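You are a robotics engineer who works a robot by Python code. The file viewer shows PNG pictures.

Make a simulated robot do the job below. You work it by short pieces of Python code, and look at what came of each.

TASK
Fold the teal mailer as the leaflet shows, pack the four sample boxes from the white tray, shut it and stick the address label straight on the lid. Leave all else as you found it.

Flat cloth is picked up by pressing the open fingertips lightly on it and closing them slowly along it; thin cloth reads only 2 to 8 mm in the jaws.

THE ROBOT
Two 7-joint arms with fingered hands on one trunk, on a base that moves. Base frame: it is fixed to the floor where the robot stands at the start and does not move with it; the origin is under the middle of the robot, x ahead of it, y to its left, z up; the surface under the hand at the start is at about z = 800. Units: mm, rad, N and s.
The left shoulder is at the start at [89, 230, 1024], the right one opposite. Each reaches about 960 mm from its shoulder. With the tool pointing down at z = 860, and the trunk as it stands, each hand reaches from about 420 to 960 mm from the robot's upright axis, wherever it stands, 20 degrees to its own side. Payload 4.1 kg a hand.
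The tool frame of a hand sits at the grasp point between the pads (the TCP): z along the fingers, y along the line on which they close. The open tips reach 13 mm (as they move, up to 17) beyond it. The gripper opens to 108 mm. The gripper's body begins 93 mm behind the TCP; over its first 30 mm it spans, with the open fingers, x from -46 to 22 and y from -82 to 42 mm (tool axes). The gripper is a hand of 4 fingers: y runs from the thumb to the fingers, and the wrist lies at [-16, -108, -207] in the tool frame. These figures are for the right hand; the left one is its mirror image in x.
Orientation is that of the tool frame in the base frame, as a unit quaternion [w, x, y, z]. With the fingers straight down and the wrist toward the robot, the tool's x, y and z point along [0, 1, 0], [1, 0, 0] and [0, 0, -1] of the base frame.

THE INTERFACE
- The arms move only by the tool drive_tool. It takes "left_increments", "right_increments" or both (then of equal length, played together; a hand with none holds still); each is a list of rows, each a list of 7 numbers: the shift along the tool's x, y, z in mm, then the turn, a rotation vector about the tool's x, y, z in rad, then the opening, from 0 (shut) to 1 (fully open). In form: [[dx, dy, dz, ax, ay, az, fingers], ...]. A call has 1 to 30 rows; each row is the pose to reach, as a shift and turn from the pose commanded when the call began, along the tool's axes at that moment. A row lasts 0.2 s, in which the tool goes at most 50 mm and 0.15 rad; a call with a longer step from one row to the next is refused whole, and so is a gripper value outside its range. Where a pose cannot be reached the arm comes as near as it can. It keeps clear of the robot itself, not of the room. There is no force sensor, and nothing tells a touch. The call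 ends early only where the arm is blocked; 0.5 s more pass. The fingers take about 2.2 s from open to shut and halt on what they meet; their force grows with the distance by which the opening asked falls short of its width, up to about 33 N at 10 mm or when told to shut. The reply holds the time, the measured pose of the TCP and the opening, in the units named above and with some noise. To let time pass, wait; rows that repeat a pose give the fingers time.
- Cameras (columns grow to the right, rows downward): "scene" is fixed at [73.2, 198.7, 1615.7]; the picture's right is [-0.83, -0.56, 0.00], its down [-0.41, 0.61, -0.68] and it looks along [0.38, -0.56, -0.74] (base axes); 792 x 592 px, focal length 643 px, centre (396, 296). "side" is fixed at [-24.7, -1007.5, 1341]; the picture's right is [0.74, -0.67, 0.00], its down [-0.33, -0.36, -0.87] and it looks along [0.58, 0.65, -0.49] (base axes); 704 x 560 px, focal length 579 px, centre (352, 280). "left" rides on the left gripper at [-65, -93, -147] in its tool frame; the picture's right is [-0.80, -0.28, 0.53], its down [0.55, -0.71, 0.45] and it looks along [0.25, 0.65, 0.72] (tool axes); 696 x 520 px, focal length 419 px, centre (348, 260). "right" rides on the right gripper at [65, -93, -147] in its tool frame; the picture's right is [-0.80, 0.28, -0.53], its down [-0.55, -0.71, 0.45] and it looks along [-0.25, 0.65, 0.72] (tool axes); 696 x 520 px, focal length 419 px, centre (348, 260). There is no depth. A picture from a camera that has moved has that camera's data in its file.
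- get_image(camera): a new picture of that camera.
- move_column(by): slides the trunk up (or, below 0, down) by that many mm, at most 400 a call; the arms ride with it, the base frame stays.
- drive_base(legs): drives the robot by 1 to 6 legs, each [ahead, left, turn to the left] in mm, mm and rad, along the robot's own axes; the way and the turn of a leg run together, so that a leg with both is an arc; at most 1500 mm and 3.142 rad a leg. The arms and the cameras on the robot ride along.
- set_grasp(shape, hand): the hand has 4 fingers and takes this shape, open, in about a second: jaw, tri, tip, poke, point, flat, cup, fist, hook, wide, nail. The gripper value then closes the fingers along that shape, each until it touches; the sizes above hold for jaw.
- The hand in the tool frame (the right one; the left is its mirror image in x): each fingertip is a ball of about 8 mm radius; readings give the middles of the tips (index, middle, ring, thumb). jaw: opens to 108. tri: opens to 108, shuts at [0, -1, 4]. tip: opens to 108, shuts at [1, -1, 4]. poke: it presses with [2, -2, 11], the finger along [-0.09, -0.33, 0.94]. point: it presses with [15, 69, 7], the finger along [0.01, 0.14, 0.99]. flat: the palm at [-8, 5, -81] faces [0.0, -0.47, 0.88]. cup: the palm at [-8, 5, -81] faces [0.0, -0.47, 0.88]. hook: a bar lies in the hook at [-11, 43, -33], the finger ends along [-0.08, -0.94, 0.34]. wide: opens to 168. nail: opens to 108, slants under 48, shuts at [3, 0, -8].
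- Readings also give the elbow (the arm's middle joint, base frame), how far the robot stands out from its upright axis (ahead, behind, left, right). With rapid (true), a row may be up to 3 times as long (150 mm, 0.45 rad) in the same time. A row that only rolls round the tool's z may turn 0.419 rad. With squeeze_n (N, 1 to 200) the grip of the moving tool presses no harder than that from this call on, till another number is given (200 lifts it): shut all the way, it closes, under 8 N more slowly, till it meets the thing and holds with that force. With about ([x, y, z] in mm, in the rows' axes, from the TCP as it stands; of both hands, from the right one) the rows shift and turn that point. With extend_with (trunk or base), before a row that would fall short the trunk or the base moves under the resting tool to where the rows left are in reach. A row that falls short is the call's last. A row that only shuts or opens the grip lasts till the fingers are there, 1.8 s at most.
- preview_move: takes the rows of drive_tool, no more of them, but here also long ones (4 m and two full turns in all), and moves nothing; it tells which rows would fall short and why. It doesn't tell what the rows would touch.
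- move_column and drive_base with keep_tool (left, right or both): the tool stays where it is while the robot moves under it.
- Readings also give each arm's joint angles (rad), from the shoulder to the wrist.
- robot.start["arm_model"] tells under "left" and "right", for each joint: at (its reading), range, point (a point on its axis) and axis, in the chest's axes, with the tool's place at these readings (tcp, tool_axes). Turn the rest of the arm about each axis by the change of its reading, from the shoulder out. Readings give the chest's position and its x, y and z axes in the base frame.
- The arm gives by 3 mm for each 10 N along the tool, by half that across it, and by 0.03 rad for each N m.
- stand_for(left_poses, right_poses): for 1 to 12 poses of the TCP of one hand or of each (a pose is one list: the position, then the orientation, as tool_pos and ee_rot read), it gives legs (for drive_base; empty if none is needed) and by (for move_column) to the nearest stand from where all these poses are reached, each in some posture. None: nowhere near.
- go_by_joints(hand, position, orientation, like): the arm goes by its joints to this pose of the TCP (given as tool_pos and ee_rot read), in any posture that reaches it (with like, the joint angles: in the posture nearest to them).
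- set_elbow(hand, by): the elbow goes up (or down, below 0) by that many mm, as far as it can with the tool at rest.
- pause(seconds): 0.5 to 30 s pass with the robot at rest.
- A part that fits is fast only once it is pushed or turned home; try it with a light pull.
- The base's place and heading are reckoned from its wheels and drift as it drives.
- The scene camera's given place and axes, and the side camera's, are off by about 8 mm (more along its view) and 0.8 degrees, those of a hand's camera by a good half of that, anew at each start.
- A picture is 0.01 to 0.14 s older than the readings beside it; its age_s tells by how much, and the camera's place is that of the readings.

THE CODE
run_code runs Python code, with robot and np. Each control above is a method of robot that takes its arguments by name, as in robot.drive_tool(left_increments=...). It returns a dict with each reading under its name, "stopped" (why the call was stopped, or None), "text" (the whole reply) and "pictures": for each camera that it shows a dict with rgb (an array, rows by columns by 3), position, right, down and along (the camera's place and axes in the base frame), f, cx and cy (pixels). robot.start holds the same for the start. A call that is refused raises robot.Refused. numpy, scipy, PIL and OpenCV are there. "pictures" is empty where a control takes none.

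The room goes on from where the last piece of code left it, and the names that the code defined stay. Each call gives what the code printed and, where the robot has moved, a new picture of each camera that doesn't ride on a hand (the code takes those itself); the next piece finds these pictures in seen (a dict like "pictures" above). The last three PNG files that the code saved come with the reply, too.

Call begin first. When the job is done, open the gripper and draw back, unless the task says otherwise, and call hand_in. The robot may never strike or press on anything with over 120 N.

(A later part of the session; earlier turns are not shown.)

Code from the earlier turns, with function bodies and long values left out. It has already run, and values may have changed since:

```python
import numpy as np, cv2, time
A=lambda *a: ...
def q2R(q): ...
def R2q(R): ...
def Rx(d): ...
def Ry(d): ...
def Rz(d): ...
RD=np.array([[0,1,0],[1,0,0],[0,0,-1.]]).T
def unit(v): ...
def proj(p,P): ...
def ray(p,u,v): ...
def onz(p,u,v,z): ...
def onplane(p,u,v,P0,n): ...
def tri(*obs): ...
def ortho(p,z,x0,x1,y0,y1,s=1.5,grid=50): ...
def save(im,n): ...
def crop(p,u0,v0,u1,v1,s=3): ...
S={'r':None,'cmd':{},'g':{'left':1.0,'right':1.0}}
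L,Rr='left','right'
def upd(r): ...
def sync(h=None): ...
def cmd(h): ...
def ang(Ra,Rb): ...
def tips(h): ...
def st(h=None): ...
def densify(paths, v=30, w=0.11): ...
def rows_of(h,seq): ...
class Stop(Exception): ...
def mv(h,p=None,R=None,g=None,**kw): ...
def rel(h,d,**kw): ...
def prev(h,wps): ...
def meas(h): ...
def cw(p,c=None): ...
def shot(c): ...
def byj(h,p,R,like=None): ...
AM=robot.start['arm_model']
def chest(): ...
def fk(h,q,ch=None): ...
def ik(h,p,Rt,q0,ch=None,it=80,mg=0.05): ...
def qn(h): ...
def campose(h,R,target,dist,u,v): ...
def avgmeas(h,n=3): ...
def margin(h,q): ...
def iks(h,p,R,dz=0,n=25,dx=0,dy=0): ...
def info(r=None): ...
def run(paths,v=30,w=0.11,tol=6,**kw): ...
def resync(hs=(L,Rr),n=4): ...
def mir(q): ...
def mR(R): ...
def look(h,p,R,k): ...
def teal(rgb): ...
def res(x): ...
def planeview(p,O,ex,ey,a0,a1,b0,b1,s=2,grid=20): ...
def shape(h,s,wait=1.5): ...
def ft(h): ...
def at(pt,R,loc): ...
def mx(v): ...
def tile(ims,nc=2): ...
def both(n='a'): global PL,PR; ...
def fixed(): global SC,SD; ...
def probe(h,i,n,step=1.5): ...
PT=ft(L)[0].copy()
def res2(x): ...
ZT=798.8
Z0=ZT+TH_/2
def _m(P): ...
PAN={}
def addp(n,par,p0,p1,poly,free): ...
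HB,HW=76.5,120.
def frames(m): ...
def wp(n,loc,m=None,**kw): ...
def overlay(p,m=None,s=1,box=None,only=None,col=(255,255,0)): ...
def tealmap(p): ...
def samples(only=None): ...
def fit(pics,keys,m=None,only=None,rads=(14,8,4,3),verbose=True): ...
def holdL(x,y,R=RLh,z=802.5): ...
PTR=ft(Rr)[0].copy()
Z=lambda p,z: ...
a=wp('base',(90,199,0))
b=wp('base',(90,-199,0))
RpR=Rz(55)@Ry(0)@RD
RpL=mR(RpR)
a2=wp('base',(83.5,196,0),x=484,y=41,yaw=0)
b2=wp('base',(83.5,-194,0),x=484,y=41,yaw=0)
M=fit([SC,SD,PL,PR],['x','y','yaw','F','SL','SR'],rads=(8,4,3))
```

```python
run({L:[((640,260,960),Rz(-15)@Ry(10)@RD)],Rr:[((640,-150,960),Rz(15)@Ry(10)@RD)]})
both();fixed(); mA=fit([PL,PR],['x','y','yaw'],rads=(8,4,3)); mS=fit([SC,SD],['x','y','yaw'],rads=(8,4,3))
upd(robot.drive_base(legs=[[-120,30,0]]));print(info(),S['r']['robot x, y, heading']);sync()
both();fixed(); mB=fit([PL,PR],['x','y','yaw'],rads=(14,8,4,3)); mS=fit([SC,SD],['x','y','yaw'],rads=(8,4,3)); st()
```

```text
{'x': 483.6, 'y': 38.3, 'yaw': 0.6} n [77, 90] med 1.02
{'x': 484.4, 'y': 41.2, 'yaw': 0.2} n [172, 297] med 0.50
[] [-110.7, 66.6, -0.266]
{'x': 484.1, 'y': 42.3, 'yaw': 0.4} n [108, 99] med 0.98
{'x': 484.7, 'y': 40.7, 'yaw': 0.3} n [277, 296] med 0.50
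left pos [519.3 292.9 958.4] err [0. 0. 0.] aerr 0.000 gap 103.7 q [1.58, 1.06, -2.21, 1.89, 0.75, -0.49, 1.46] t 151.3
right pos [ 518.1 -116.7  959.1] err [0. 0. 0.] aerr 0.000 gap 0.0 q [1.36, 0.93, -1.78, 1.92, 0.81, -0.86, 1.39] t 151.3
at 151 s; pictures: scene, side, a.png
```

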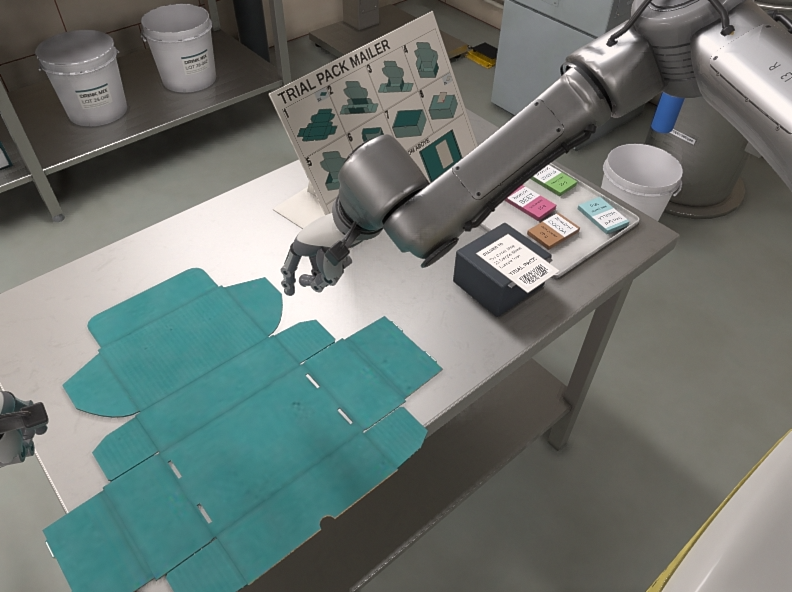

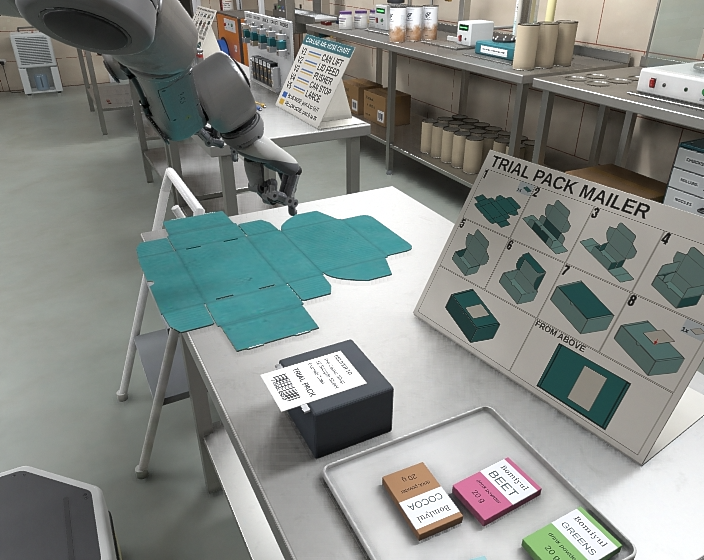

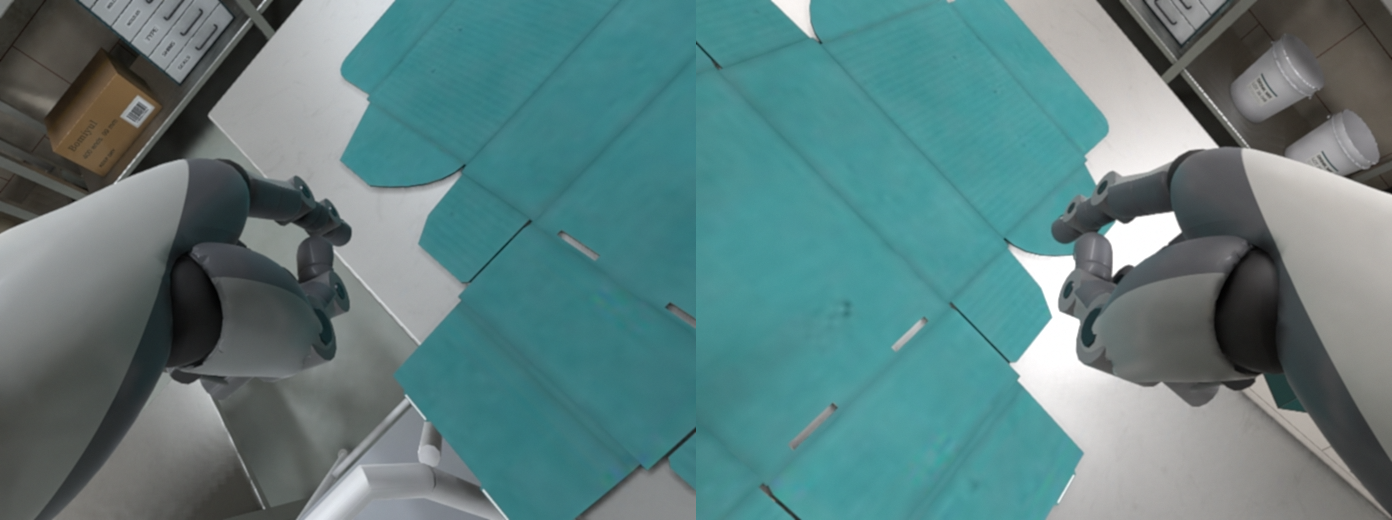

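```python
M.update(x=484.5,y=40.8,yaw=0.3,F=0,SL=0,SR=0,eFL=0,eFR=0)
shape(Rr,'nail',0); mv(Rr,g=0.42); upd(robot.pause(seconds=1)); TH=ft(Rr)[3].copy(); print(ft(Rr))
RLh=Rz(-75)@Ry(-5)@RD
hp=wp('base',(10,55,0)); holdL(hp[0],hp[1],RLh,803)
def Fpose(th,r=66,off=9,yl=-30):
    R=Rz(M['yaw'])@Ry(np.interp(th,[0,90,130],[-28,0,12]))@RD
    return at(wp('F',(-HB-r,yl,-off),F=th),R,TH),R
p,R=Fpose(0,r=95,off=14)
run({Rr:[(p+[0,0,90],R),(p,R)]})
mv(Rr,*Fpose(0,off=13),v=8);st()
both('a')
run({Rr:[Fpose(t) for t in range(0,91,5)]},v=8);st()
fixed();both('b')
m=fit([SC,SD,PL,PR],['x','y','yaw','F'],dict(M,F=90))
```

```text
[[ -0.2  30.8  -8.9]
 [ -9.3  -4.2 -51. ]
 [-26.7  -7.2 -60.1]
 [ -1.5 -31.2  -8.7]]
left pos [493.1 165.6 800.9] err [1.  0.5 3.6] aerr 0.023 gap 0.0 q [1.15, 0.76, -2.05, 1.37, 0.31, 0.27, 0.89] t 162.7
right pos [374.   12.4 795.6] err [0.2 0.7 1.6] aerr 0.005 gap 46.3 q [0.8, 0.42, -1.97, 1.7, -0.42, -1.61, 2.2] t 162.7
left pos [494.7 164.1 801.9] err [ 2.7 -1.   4.6] aerr 0.024 gap 103.8 q [1.15, 0.77, -2.04, 1.37, 0.31, 0.26, 0.89] t 166.9
right pos [428.8  13.3 858.4] err [-1.6  1.3  1.1] aerr 0.004 gap 45.9 q [1.02, 0.56, -1.71, 1.9, 0.27, -1.36, 1.91] t 166.9
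{'x': 488.6, 'y': 40.4, 'yaw': 1.2, 'F': 83.6} n [207, 252, 54, 90] med 0.53
at 167 s; pictures: scene, side, a.png, b.png
```

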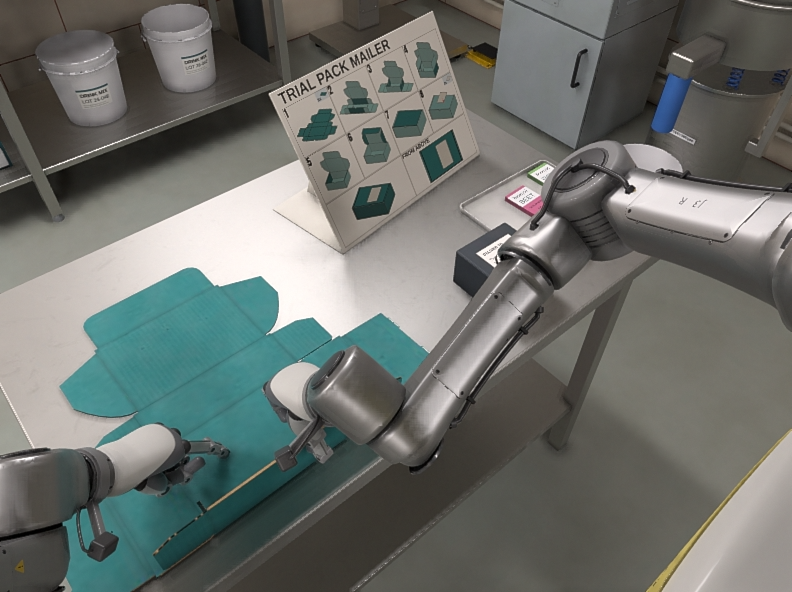

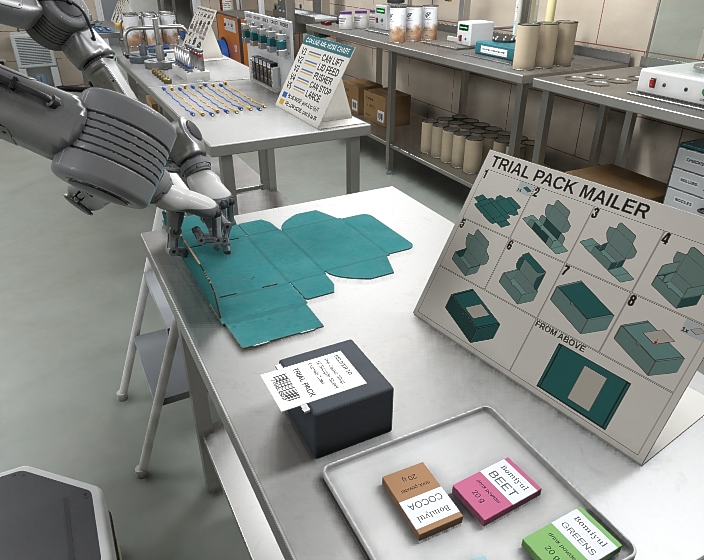

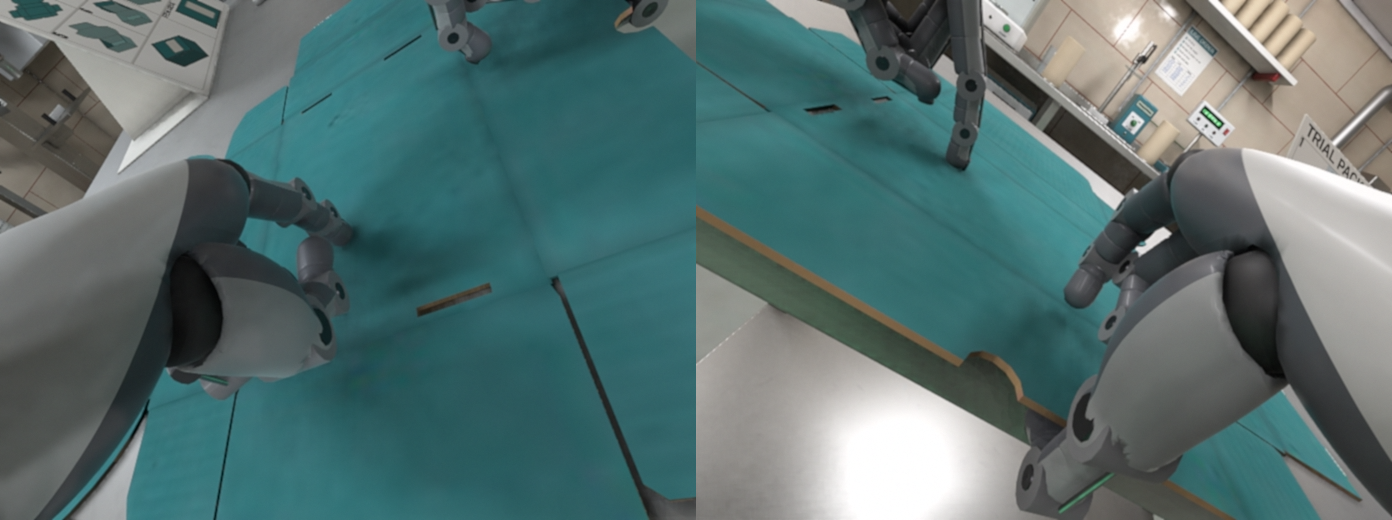

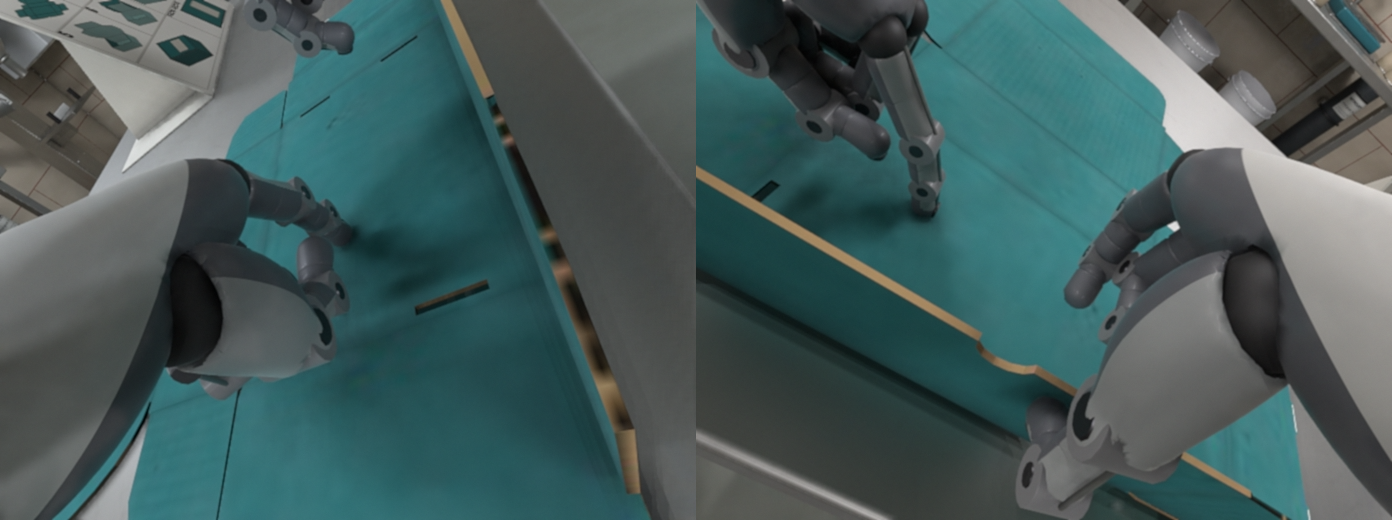

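```python
M=m
def scan(pics,key,vals,keys=None,only=None,m=None):
    m=m or M;best=[]
    from scipy.ndimage import map_coordinates as mc
    sm=samples(only)
    for v in vals:
        mm=dict(m);mm[key]=v;T=frames(mm)
        P=A([T[n][0]@a+T[n][1] for n,a,d,nn in sm]);Pd=A([T[n][0]@(a+d)+T[n][1] for n,a,d,nn in sm]);Pn=A([T[n][0]@(a+nn)+T[n][1] for n,a,d,nn in sm]);sc=0
        for p in pics:
            uv=proj(p,P);d=proj(p,Pd)-uv;d/=np.linalg.norm(d,axis=1)[:,None]+1e-9;n=np.stack([d[:,1],-d[:,0]],1);n*=np.sign(((proj(p,Pn)-uv)*n).sum(1))[:,None]
            t=tealmap(p);a=uv-2.5*n-.5;b=uv+1.0*n-.5
            g=mc(t,[a[:,1],a[:,0]],order=1,mode='nearest')-mc(t,[b[:,1],b[:,0]],order=1,mode='nearest');sc+=np.clip(g,0,.25)[(P-p['position'])@p['along']>40].sum()
        best.append((round(float(sc),1),v))
    return sorted(best)[::-1][:4]
run({Rr:[Fpose(t,off=12) for t in range(80,29,-10)]},v=12)
fixed();both('b')
print(scan([SC,SD,PL,PR],'F',range(20,95),only=['F','eFL','eFR']))
```

```text
[(24.3, 46), (24.2, 47), (21.9, 48), (20.9, 45)]
at 168 s; pictures: scene, side, b.png
```

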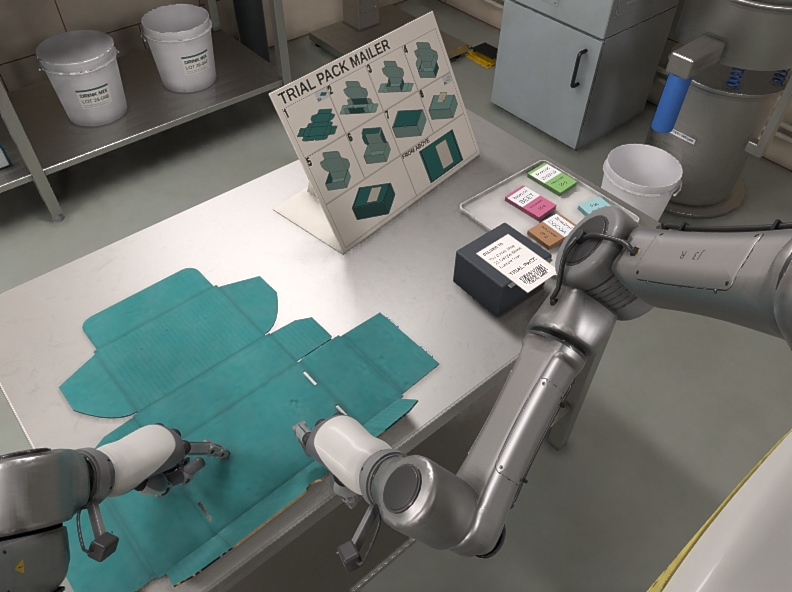

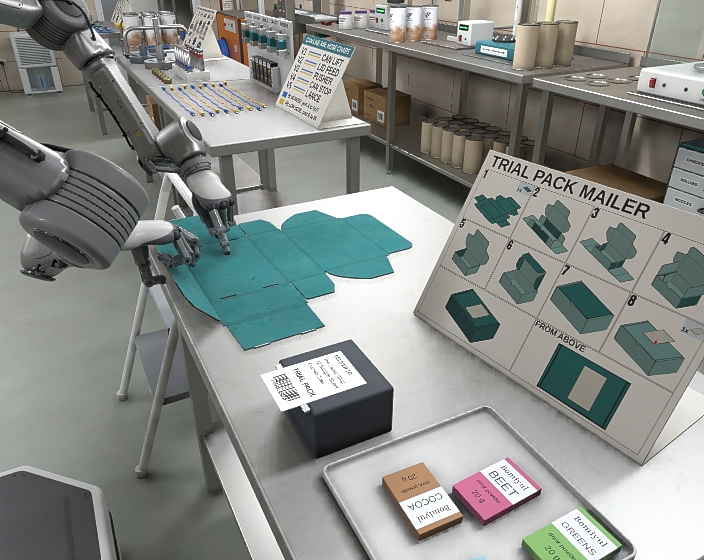

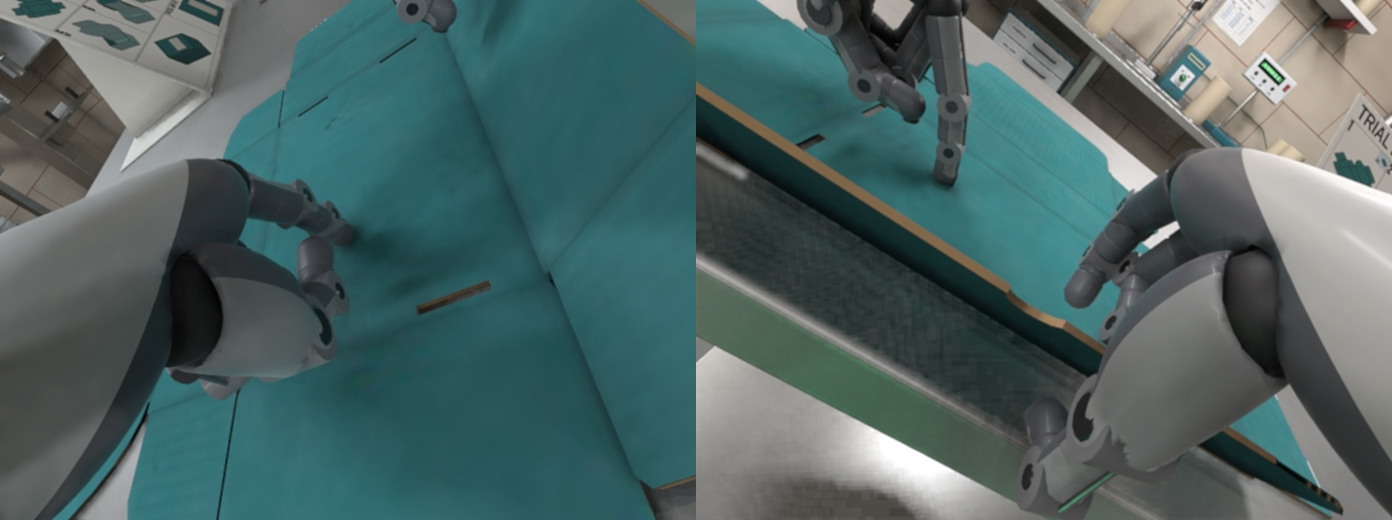

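```python
RLh=Rz(-88)@Ry(-5)@RD
hp=wp('base',(42,45,0)); holdL(hp[0],hp[1],RLh,801.5)
def Fpose(th,r=66,off=9,yl=-30):
    R=Rz(M['yaw'])@Ry(np.interp(th,[0,90,150],[-28,0,18]))@RD
    return at(wp('F',(-HB-r,yl,-off),F=th),R,TH),R
run({Rr:[Fpose(t) for t in range(40,136,5)]},v=8);st()
fixed();both('a')
m=fit([SC,SD,PL,PR],['x','y','yaw','F'],dict(M,F=132))
run({Rr:[Fpose(t,off=12) for t in range(125,64,-10)]},v=12)
fixed();both('b')
print(scan([SC,SD,PL,PR],'F',range(60,125),only=['F','eFL','eFR'],m=m))
```

```text
left pos [545.6 153.1 800.3] err [ 2.5 -1.1  4.5] aerr 0.028 gap 103.9 q [1.23, 0.55, -2.25, 0.94, 0.33, 0.68, 0.92] t 176.5
right pos [480.8  12.5 840.1] err [-0.5  0.7  2.8] aerr 0.007 gap 46.6 q [1.11, 0.52, -1.65, 1.66, 0.67, -1.14, 1.66] t 176.5
{'x': 494.0, 'y': 38.6, 'yaw': 4.0, 'F': 129.4} n [203, 273, 58, 54] med 0.52
[(28.7, 82), (24.2, 81), (21.6, 80), (20.4, 64)]
at 178 s; pictures: scene, side, a.png, b.png
```

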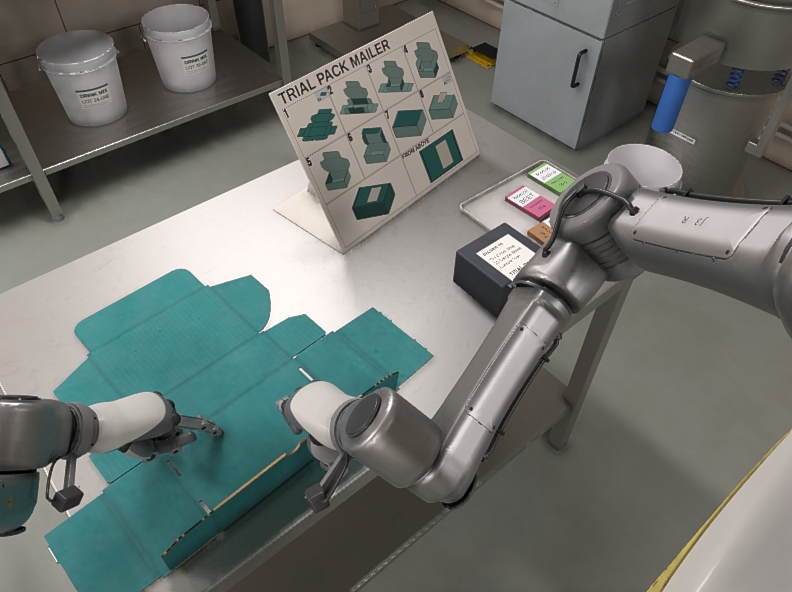

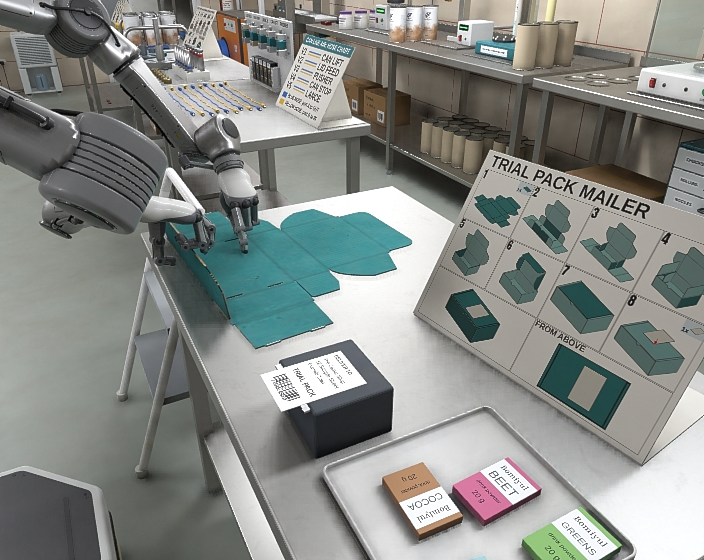

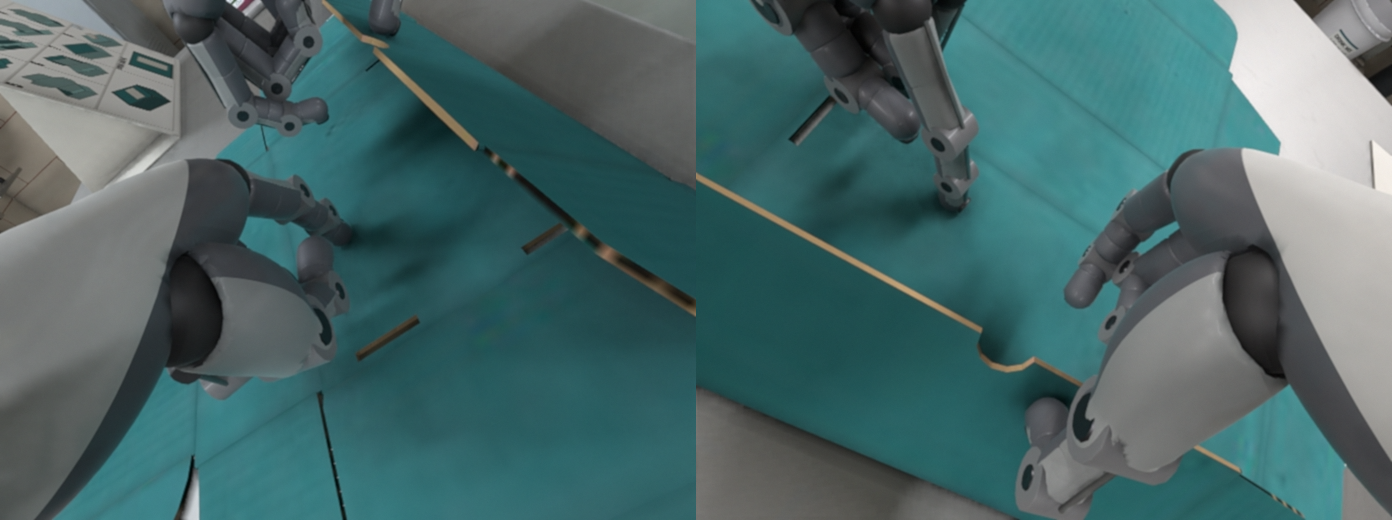

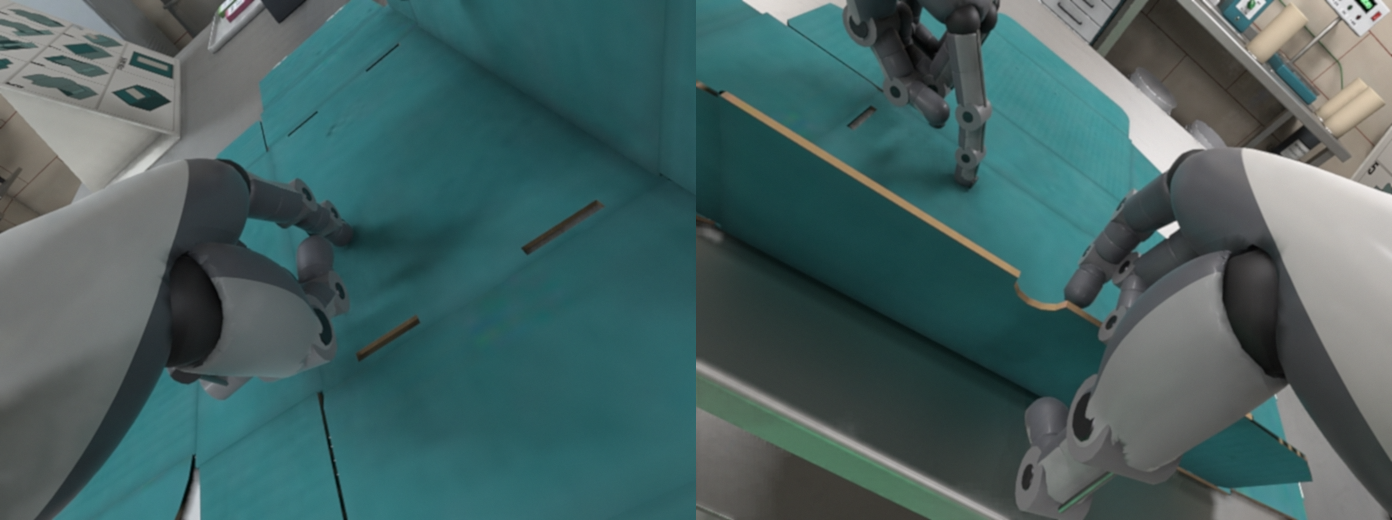

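```python
M=m
run({Rr:[Fpose(t,yl=-24) for t in range(75,131,5)]},v=8)
fixed();both('a');M=fit([SC,SD,PL,PR],['x','y','yaw','F'],dict(M,F=128))
run({Rr:[Fpose(t,yl=-24) for t in (135,140,144)]},v=8)
fixed();both('a');M=fit([SC,SD,PL,PR],['x','y','yaw','F'],dict(M,F=142))
run({Rr:[Fpose(t,off=12,yl=-24) for t in range(135,74,-10)]},v=12)
rel(Rr,(0,0,60))
fixed();both('a')
print(scan([SC,SD,PL,PR],'F',range(60,125),only=['F','eFL','eFR']))
upd(robot.pause(seconds=15));fixed();both('a')
print(scan([SC,SD,PL,PR],'F',range(60,125),only=['F','eFL','eFR']))
```

```text
{'x': 494.0, 'y': 38.9, 'yaw': 3.9, 'F': 127.5} n [207, 273, 57, 39] med 0.54
{'x': 495.5, 'y': 39.0, 'yaw': 4.5, 'F': 136.4} n [187, 255, 62, 46] med 0.50
[(30.4, 96), (30.0, 97), (25.7, 98), (23.1, 95)]
[(30.3, 96), (28.2, 97), (24.8, 98), (23.9, 95)]
at 201 s; pictures: scene, side, a.png
```

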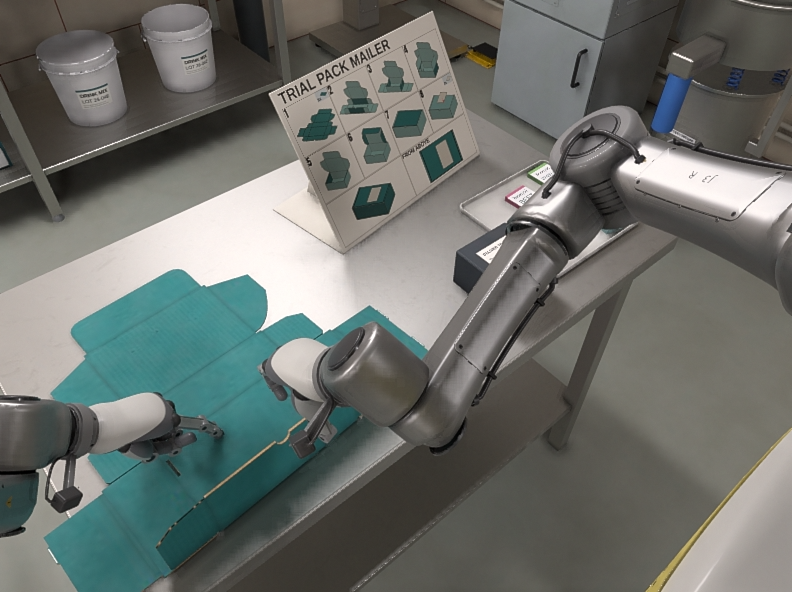

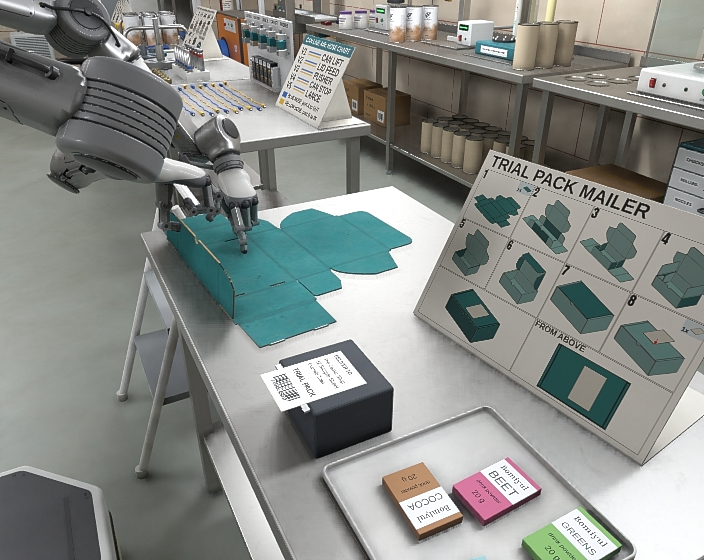

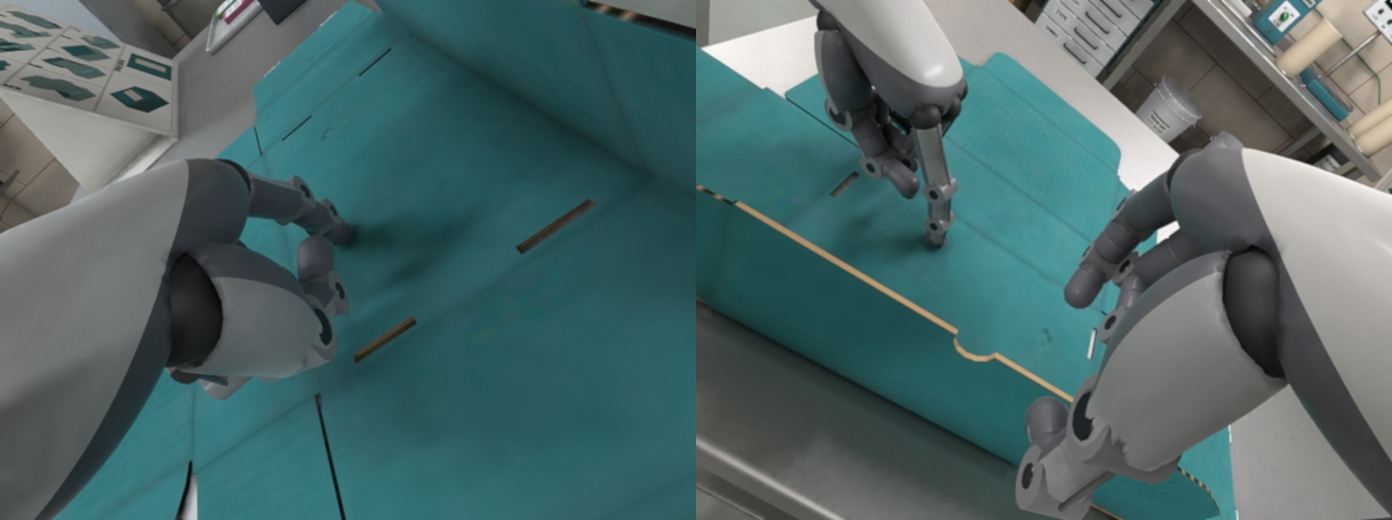

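```python
M['F']=96.3
rel(L,(0,0,40),tol=10); mv(L,(560,330,980),Rz(-45)@RD)
mv(Rr,(420,0,950),RD); shape(Rr,'tri',0); mv(Rr,g=0.4); upd(robot.pause(seconds=1)); print(ft(Rr))
fixed();both('a');M=fit([SC,SD,PL,PR],['x','y','yaw','F'],rads=(8,4,3))
def Fgrip(m,yl=-35,r=60): return wp('F',(-HB-r,yl,0),m),Rz(m['yaw'])@Ry(m['F']-90)@RD
p,R=Fgrip(M); mv(Rr,p+[0,0,50],R); mv(Rr,p,R,v=15)
mv(Rr,g=0,squeeze_n=20); upd(robot.pause(seconds=0.5)); st(Rr); print(ft(Rr))
m2=dict(M,x=490,y=135,yaw=0)
p2,R2_=Fgrip(m2); print(prev(Rr,[(p2,R2_)]))
both('a')
```

```text
[[  9.2  29.4   3.1]
 [-10.2  29.3   3.2]
 [-27.2  -7.8 -60.3]
 [ -1.4 -30.8   2.7]]
{'x': 496.5, 'y': 39.8, 'yaw': 4.8, 'F': 96.1} n [220, 302, 133, 148] med 0.52
right pos [430.7  -1.4 860.9] err [ 1.2 -0.5  1.2] aerr 0.007 gap 0.9 q [1.06, 0.62, -1.7, 1.92, 0.4, -1.25, 1.8] t 214.3
[[ 12.2   2.9   4.4]
 [-10.3   4.1   2.6]
 [-27.3  -7.4 -66.2]
 [  0.8 -10.    2.4]]
every row is in reach
right fingertips at the last pose, as now bent (base frame): [[437.0, -4.0, 857.0], [433.0, -26.0, 858.0], [425.0, -41.0, 927.0], [423.0, -11.0, 860.0]]
at 214 s; pictures: scene, side, a.png
```

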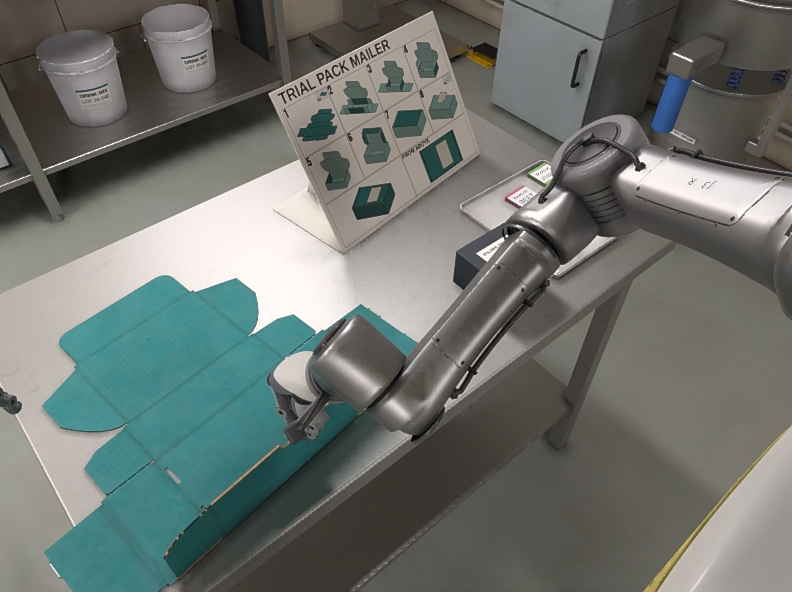

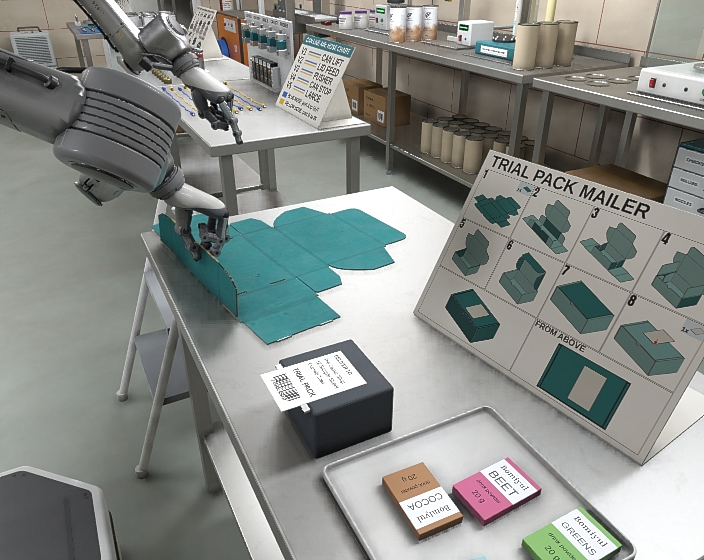

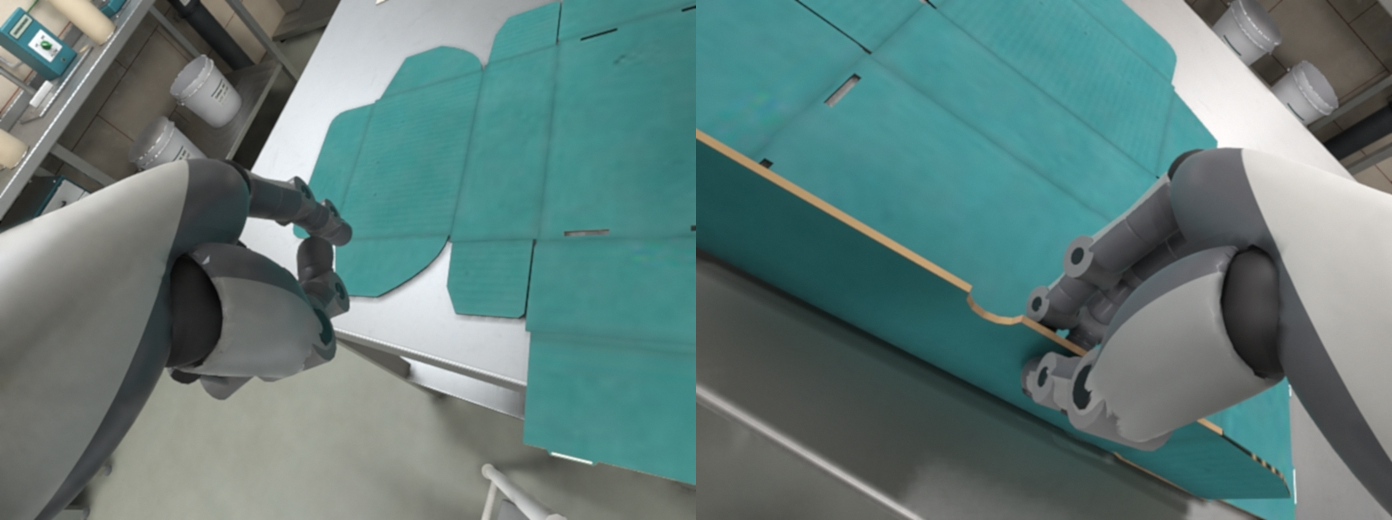

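```python
fixed();M=fit([SC,SD,PL,PR],['x','y','yaw','F'],dict(M,yaw=6.5),rads=(8,4,3))
rel(Rr,(0,0,45),v=8);st(Rr)
fixed();both('a')
m=fit([SC,SD,PL,PR],['x','y','z','yaw','rx','ry','F','B','lid','SL','SR'],dict(M,z=Z0+37,ry=6),rads=(20,14,8,4,3))
save(tile([overlay(SC,m,box=(0,200,500,592),s=1.5),overlay(SD,m,box=(120,140,450,380),s=2.3)]),'b')
```

```text
{'x': 493.7, 'y': 43.2, 'yaw': 7.8, 'F': 92.0} n [231, 278, 130, 95] med 0.51
right pos [430.8  -1.5 904.6] err [ 1.2 -0.6 -0.1] aerr 0.007 gap 0.5 q [1.12, 0.65, -1.66, 2.01, 0.48, -1.32, 1.79] t 216.0
{'x': 489.3, 'y': 37.5, 'z': 836.8, 'yaw': 4.9, 'rx': -0.3, 'ry': 7.4, 'F': 91.0, 'B': 1.9, 'lid': 0.6, 'SL': 0.1, 'SR': 0.5} n [218, 258, 108, 97] med 0.48
at 216 s; pictures: scene, side, a.png, b.png
```

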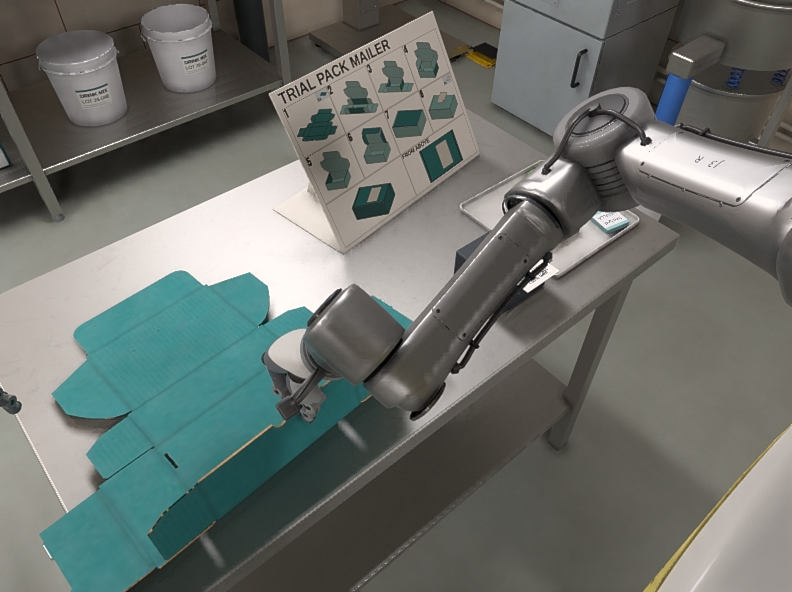

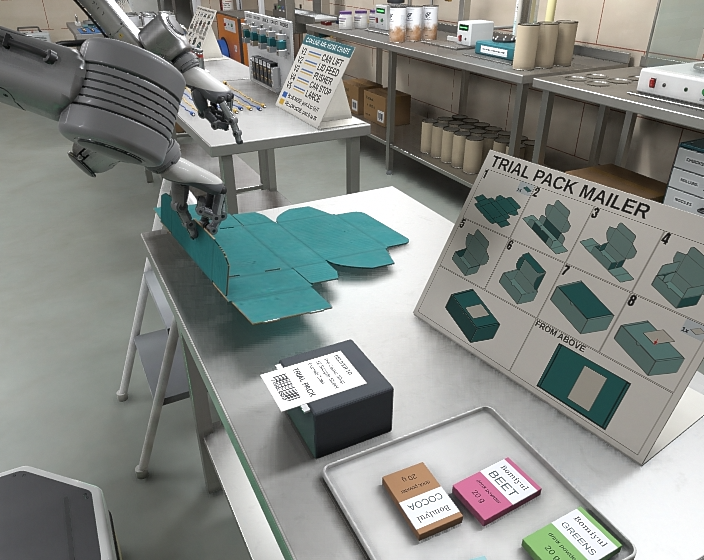

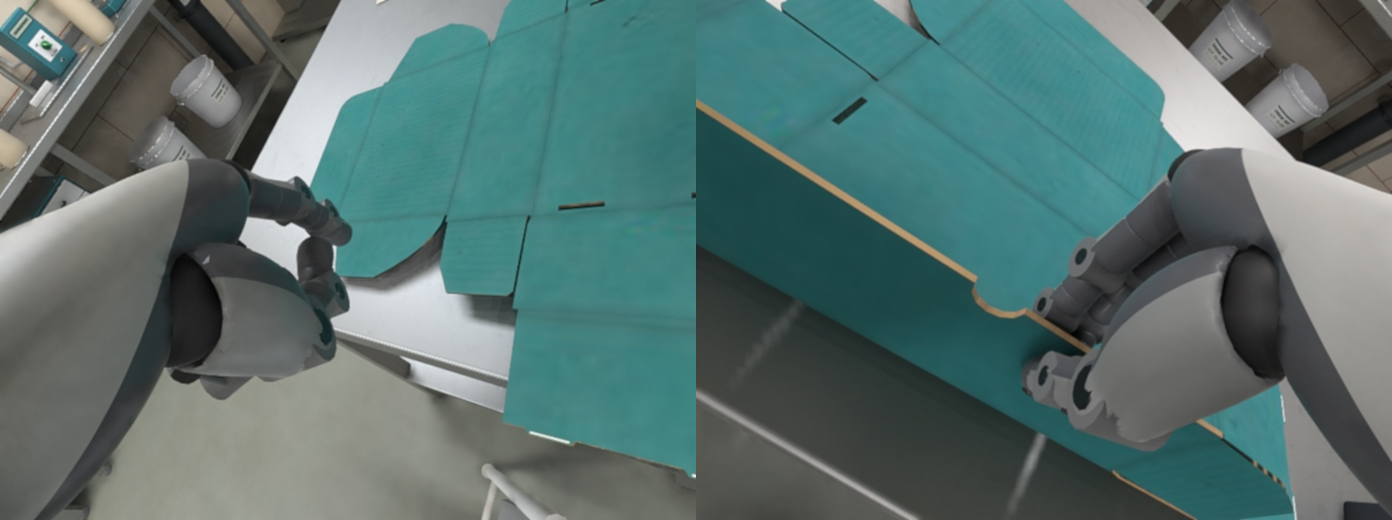

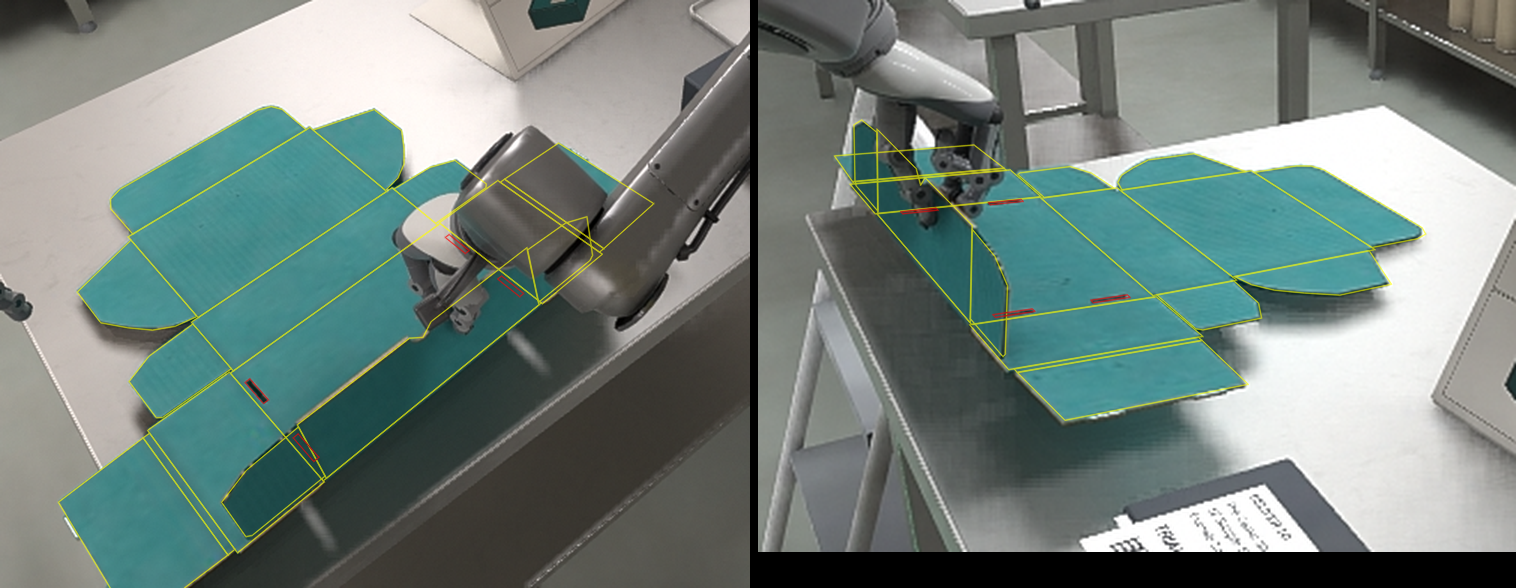

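```python
src=r'''
def chain(pts,rs,n=3):
    o=[]
    for i in range(len(pts)-1):
        for t in np.linspace(0,1,n,endpoint=False): o.append((*(A(pts[i])*(1-t)+A(pts[i+1])*t),rs[i]*(1-t)+rs[i+1]*t))
    return o+[(*pts[-1],rs[-1])]
def two(a,b,l1,l2,side):
    a=A(a);b=A(b);d=b-a;D=min(np.linalg.norm(d),l1+l2-.1);u=unit(d);x=(l1*l1-l2*l2+D*D)/(2*D);hh=np.sqrt(max(l1*l1-x*x,0))
    n=unit(np.cross([1,0,0],u))*side;return a+u*x+n*hh
def handsph(sh,g=1):
    P={}
    P['palm']=[(x,y,z,19) for x in(4,-13,-30) for y,z in[(24,-85),(0,-97),(-25,-108),(-50,-118)]]+[(-14,-72,-140,32),(-16,-88,-178,46),(-16,-109,-207,52),(-16,-128,-232,48)]
    P['cam']=[(68,-98,-153,22),(45,-95,-165,12)]
    MCP={'i':(9,32,-74),'m':(-10,34,-74),'r':(-29,31,-76)}
    curl=lambda k,x:chain([MCP[k],(x,25,-34),(x,-3,-35),(x,-6,-54)],[11,9,9,8])
    def fing(k,pip,dip,tip): return chain([MCP[k],pip,dip,tip],[11,9.5,8.5,7.5])
    def thumb(mcp,ip,tip): return chain([(4,-38,-92),mcp,ip,tip],[20,13,10,8],4)
    if sh in('jaw','tri','tip'):
        w=7.5+54*g
        for k,x in(('i',9 if sh!='tip' else 1),('m',-10),('r',-28)):
            if (k=='r' and sh!='jaw') or (k=='m' and sh=='tip'): P[k]=curl(k,x)
            else: P[k]=fing(k,(x,np.interp(g,[0,.5,1],[22,46,50]),np.interp(g,[0,1],[-33,-34])),(x,np.interp(g,[0,.5,1],[13,42,55]),-8),(x,w,4 if k!='r' else 0))
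        P['t']=thumb((3,np.interp(g,[0,.5,1],[-30,-48,-52]),-48),(0,np.interp(g,[0,.5,1],[-18,-44,-62]),-15),(-7*g,-w,3))
    elif sh=='nail':
        w=7.5+54*g;t=g/.44
        P['i']=fing('i',(5,40+17*t,-33-6*t),(2,22+24*t,-11-4*t),(0,w,-8));P['m']=curl('m',-10);P['r']=curl('r',-27)
        P['t']=thumb((3,-30-18*t,-47),(0,-33-23*t,-13-4*t),(-1.5,-w,-8.5))
    elif sh in('point','poke','fist'):
        P['m']=curl('m',-10);P['r']=curl('r',-27)
        if sh=='point': P['i']=fing('i',(13,61,-40),(14,69,-14),(14.5,68,0));P['t']=thumb((10,-15,-48),(11,15,-26),(11,34,-28))
        if sh=='poke': P['i']=fing('i',(5,24,-32),(3,13,-8),(2,2,4));P['t']=thumb((8,-48,-50),(8,-20,-26),(8,0,-40))
        if sh=='fist': P['i']=curl('i',9);P['t']=thumb((12,-25,-48),(12,5,-24),(10,22,-24))
    elif sh=='flat':
        P['i']=fing('i',(11,71,-50),(12,92,-33),(13,108,-28));P['m']=fing('m',(-11,75,-48),(-11,97,-30),(-12,113,-22));P['r']=fing('r',(-32,70,-52),(-34,88,-35),(-35,104,-28))
        P['t']=thumb((14,8,-58),(14,36,-36),(14,53,-29))
    return {k:A(v) for k,v in P.items()}
def hand_w(h,p,R,sh,g=1):
    o={}
    for k,v in handsph(sh,g).items():
        c=v[:,:3]*([-1,1,1] if h==L else [1,1,1]);o[k]=(c@R.T+p,v[:,3])
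    return o
def arm_w(h,q):
    P,R,pts,axs=fk(h,q);e=pts[3];w=pts[5];a5=axs[4];p5=pts[4]
    wf=p5+a5*((w-p5)@a5);a6=axs[5]
    c=[p5+(wf-p5)*t for t in np.linspace(0,1,6)]+[e]
    return {'fore':(A(c),A([50]*6+[75])),'w6':(A([w+a6*s*55 for s in(1,-1)]),A([45,45]))}
def dpoly(C,poly):
    x=C[:,:2];Q=poly[:,:2];d2=np.full(len(C),1e9);ins=np.zeros(len(C),bool)
    for a,b in zip(Q,np.roll(Q,-1,0)):
        e=b-a;t=np.clip((x-a)@e/(e@e),0,1);d2=np.minimum(d2,((x-a-t[:,None]*e)**2).sum(1))
        if a[1]!=b[1]: ins^=((a[1]>x[:,1])!=(b[1]>x[:,1]))&(x[:,0]<a[0]+(x[:,1]-a[1])*e[0]/e[1])
    return np.sqrt(np.where(ins,0,d2)+C[:,2]**2)
def dbox(C,lo,hi): return np.linalg.norm(np.maximum(0,np.maximum(A(lo)-C,C-A(hi))),axis=1)
_a=A(714,-276,800);_u=unit(A(772,-690,800)-_a);_v=A(862,-255,1064)-_a;_v-=_u*(_v@_u);_v=unit(_v)
def clear(parts,m=None,other=None,lim=8):
    T=frames(m or M);out=[]
    for k,(C,r) in parts.items():
        for n,q in PAN.items(): out.append(((dpoly((C-T[n][1])@T[n][0],q['poly'])-r).min()-1.4,k,n))
        out.append(((dbox(C,(357,-797,760),(1010,290,ZT))-r).min(),k,'table'))
        out.append(((dbox(C,(385,-495,790),(548,-380,878))-r).min(),k,'disp'))
        out.append(((dpoly((C-_a)@np.stack([_u,_v,np.cross(_u,_v)],1),A([(0,0,0),(420,0,0),(420,305,0),(0,305,0)]))-r).min(),k,'leaflet'))
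        if other:
            for k2,(C2,r2) in other.items(): out.append(((np.linalg.norm(C[:,None]-C2[None],axis=2)-r[:,None]-r2[None]).min(),k,'o:'+k2))
    return ' '.join('%s/%s:%.0f'%(k,n,d) for d,k,n in sorted(out) if d<lim)
def chk(h,poses,sh,g=1,ms=None,other=None,q0=None,lim=8,lab=None):
    q=qn(h) if q0 is None else q0
    for i,w in enumerate(poses):
        p,R=w[0],w[1];gg=w[2] if len(w)>2 and w[2] is not None else g
        q,e=ik(h,p,R,q);parts=hand_w(h,A(p),R,sh,gg);parts.update(arm_w(h,q))
        rg=A(AM[h]['range']);print(lab[i] if lab is not None else i,'ik%.0f mg%.2f'%(e,np.minimum(q-rg[:,0],rg[:,1]-q).min()),clear(parts,ms[i] if isinstance(ms,list) else ms,other,lim))
    return q
'''
open('h7.py','w').write(src); exec(src)
M=m
shape(L,'flat',2); print(ft(L))
# carry the blank square to the table and a little left, and lift it more
pc,Rc=cmd(Rr); dR=Rz(-4.9); g0=meas(Rr)[0]
b=A(M['x'],M['y'],0); tgt=A(495,60,0)+dR@(Z(g0,0)-b)
mv(Rr,Z(tgt,pc[2]+40)+(pc-g0)*[1,1,0],dR@Rc,v=6,w=0.02)
fixed();both('a')
M=fit([SC,SD,PL,PR],['x','y','z','yaw','rx','ry','F','B','lid'],dict(M,x=490,y=60,yaw=0,z=Z0+70,ry=13,F=88),rads=(20,14,8,4,3))
print(wp('WL',[(219,177.5,0),(272,177.5,0)]),wp('T',(374,0,0)))
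```

```text
[[-13.2 103.2 -26.9]
 [ 12.4 114.1 -20.8]
 [ 35.5 105.3 -26.5]
 [-13.8  54.1 -30.1]]
{'x': 487.3, 'y': 65.2, 'z': 870.0, 'yaw': 4.0, 'rx': 0.5, 'ry': 13.0, 'F': 88.5, 'B': 2.1, 'lid': 0.9} n [204, 249, 114, 122] med 0.49
[[689.3 257.3 828.3]
 [741.4 260.9 819.2]] [853.7  90.8 800.1]
at 221 s; pictures: scene, side, a.png
```

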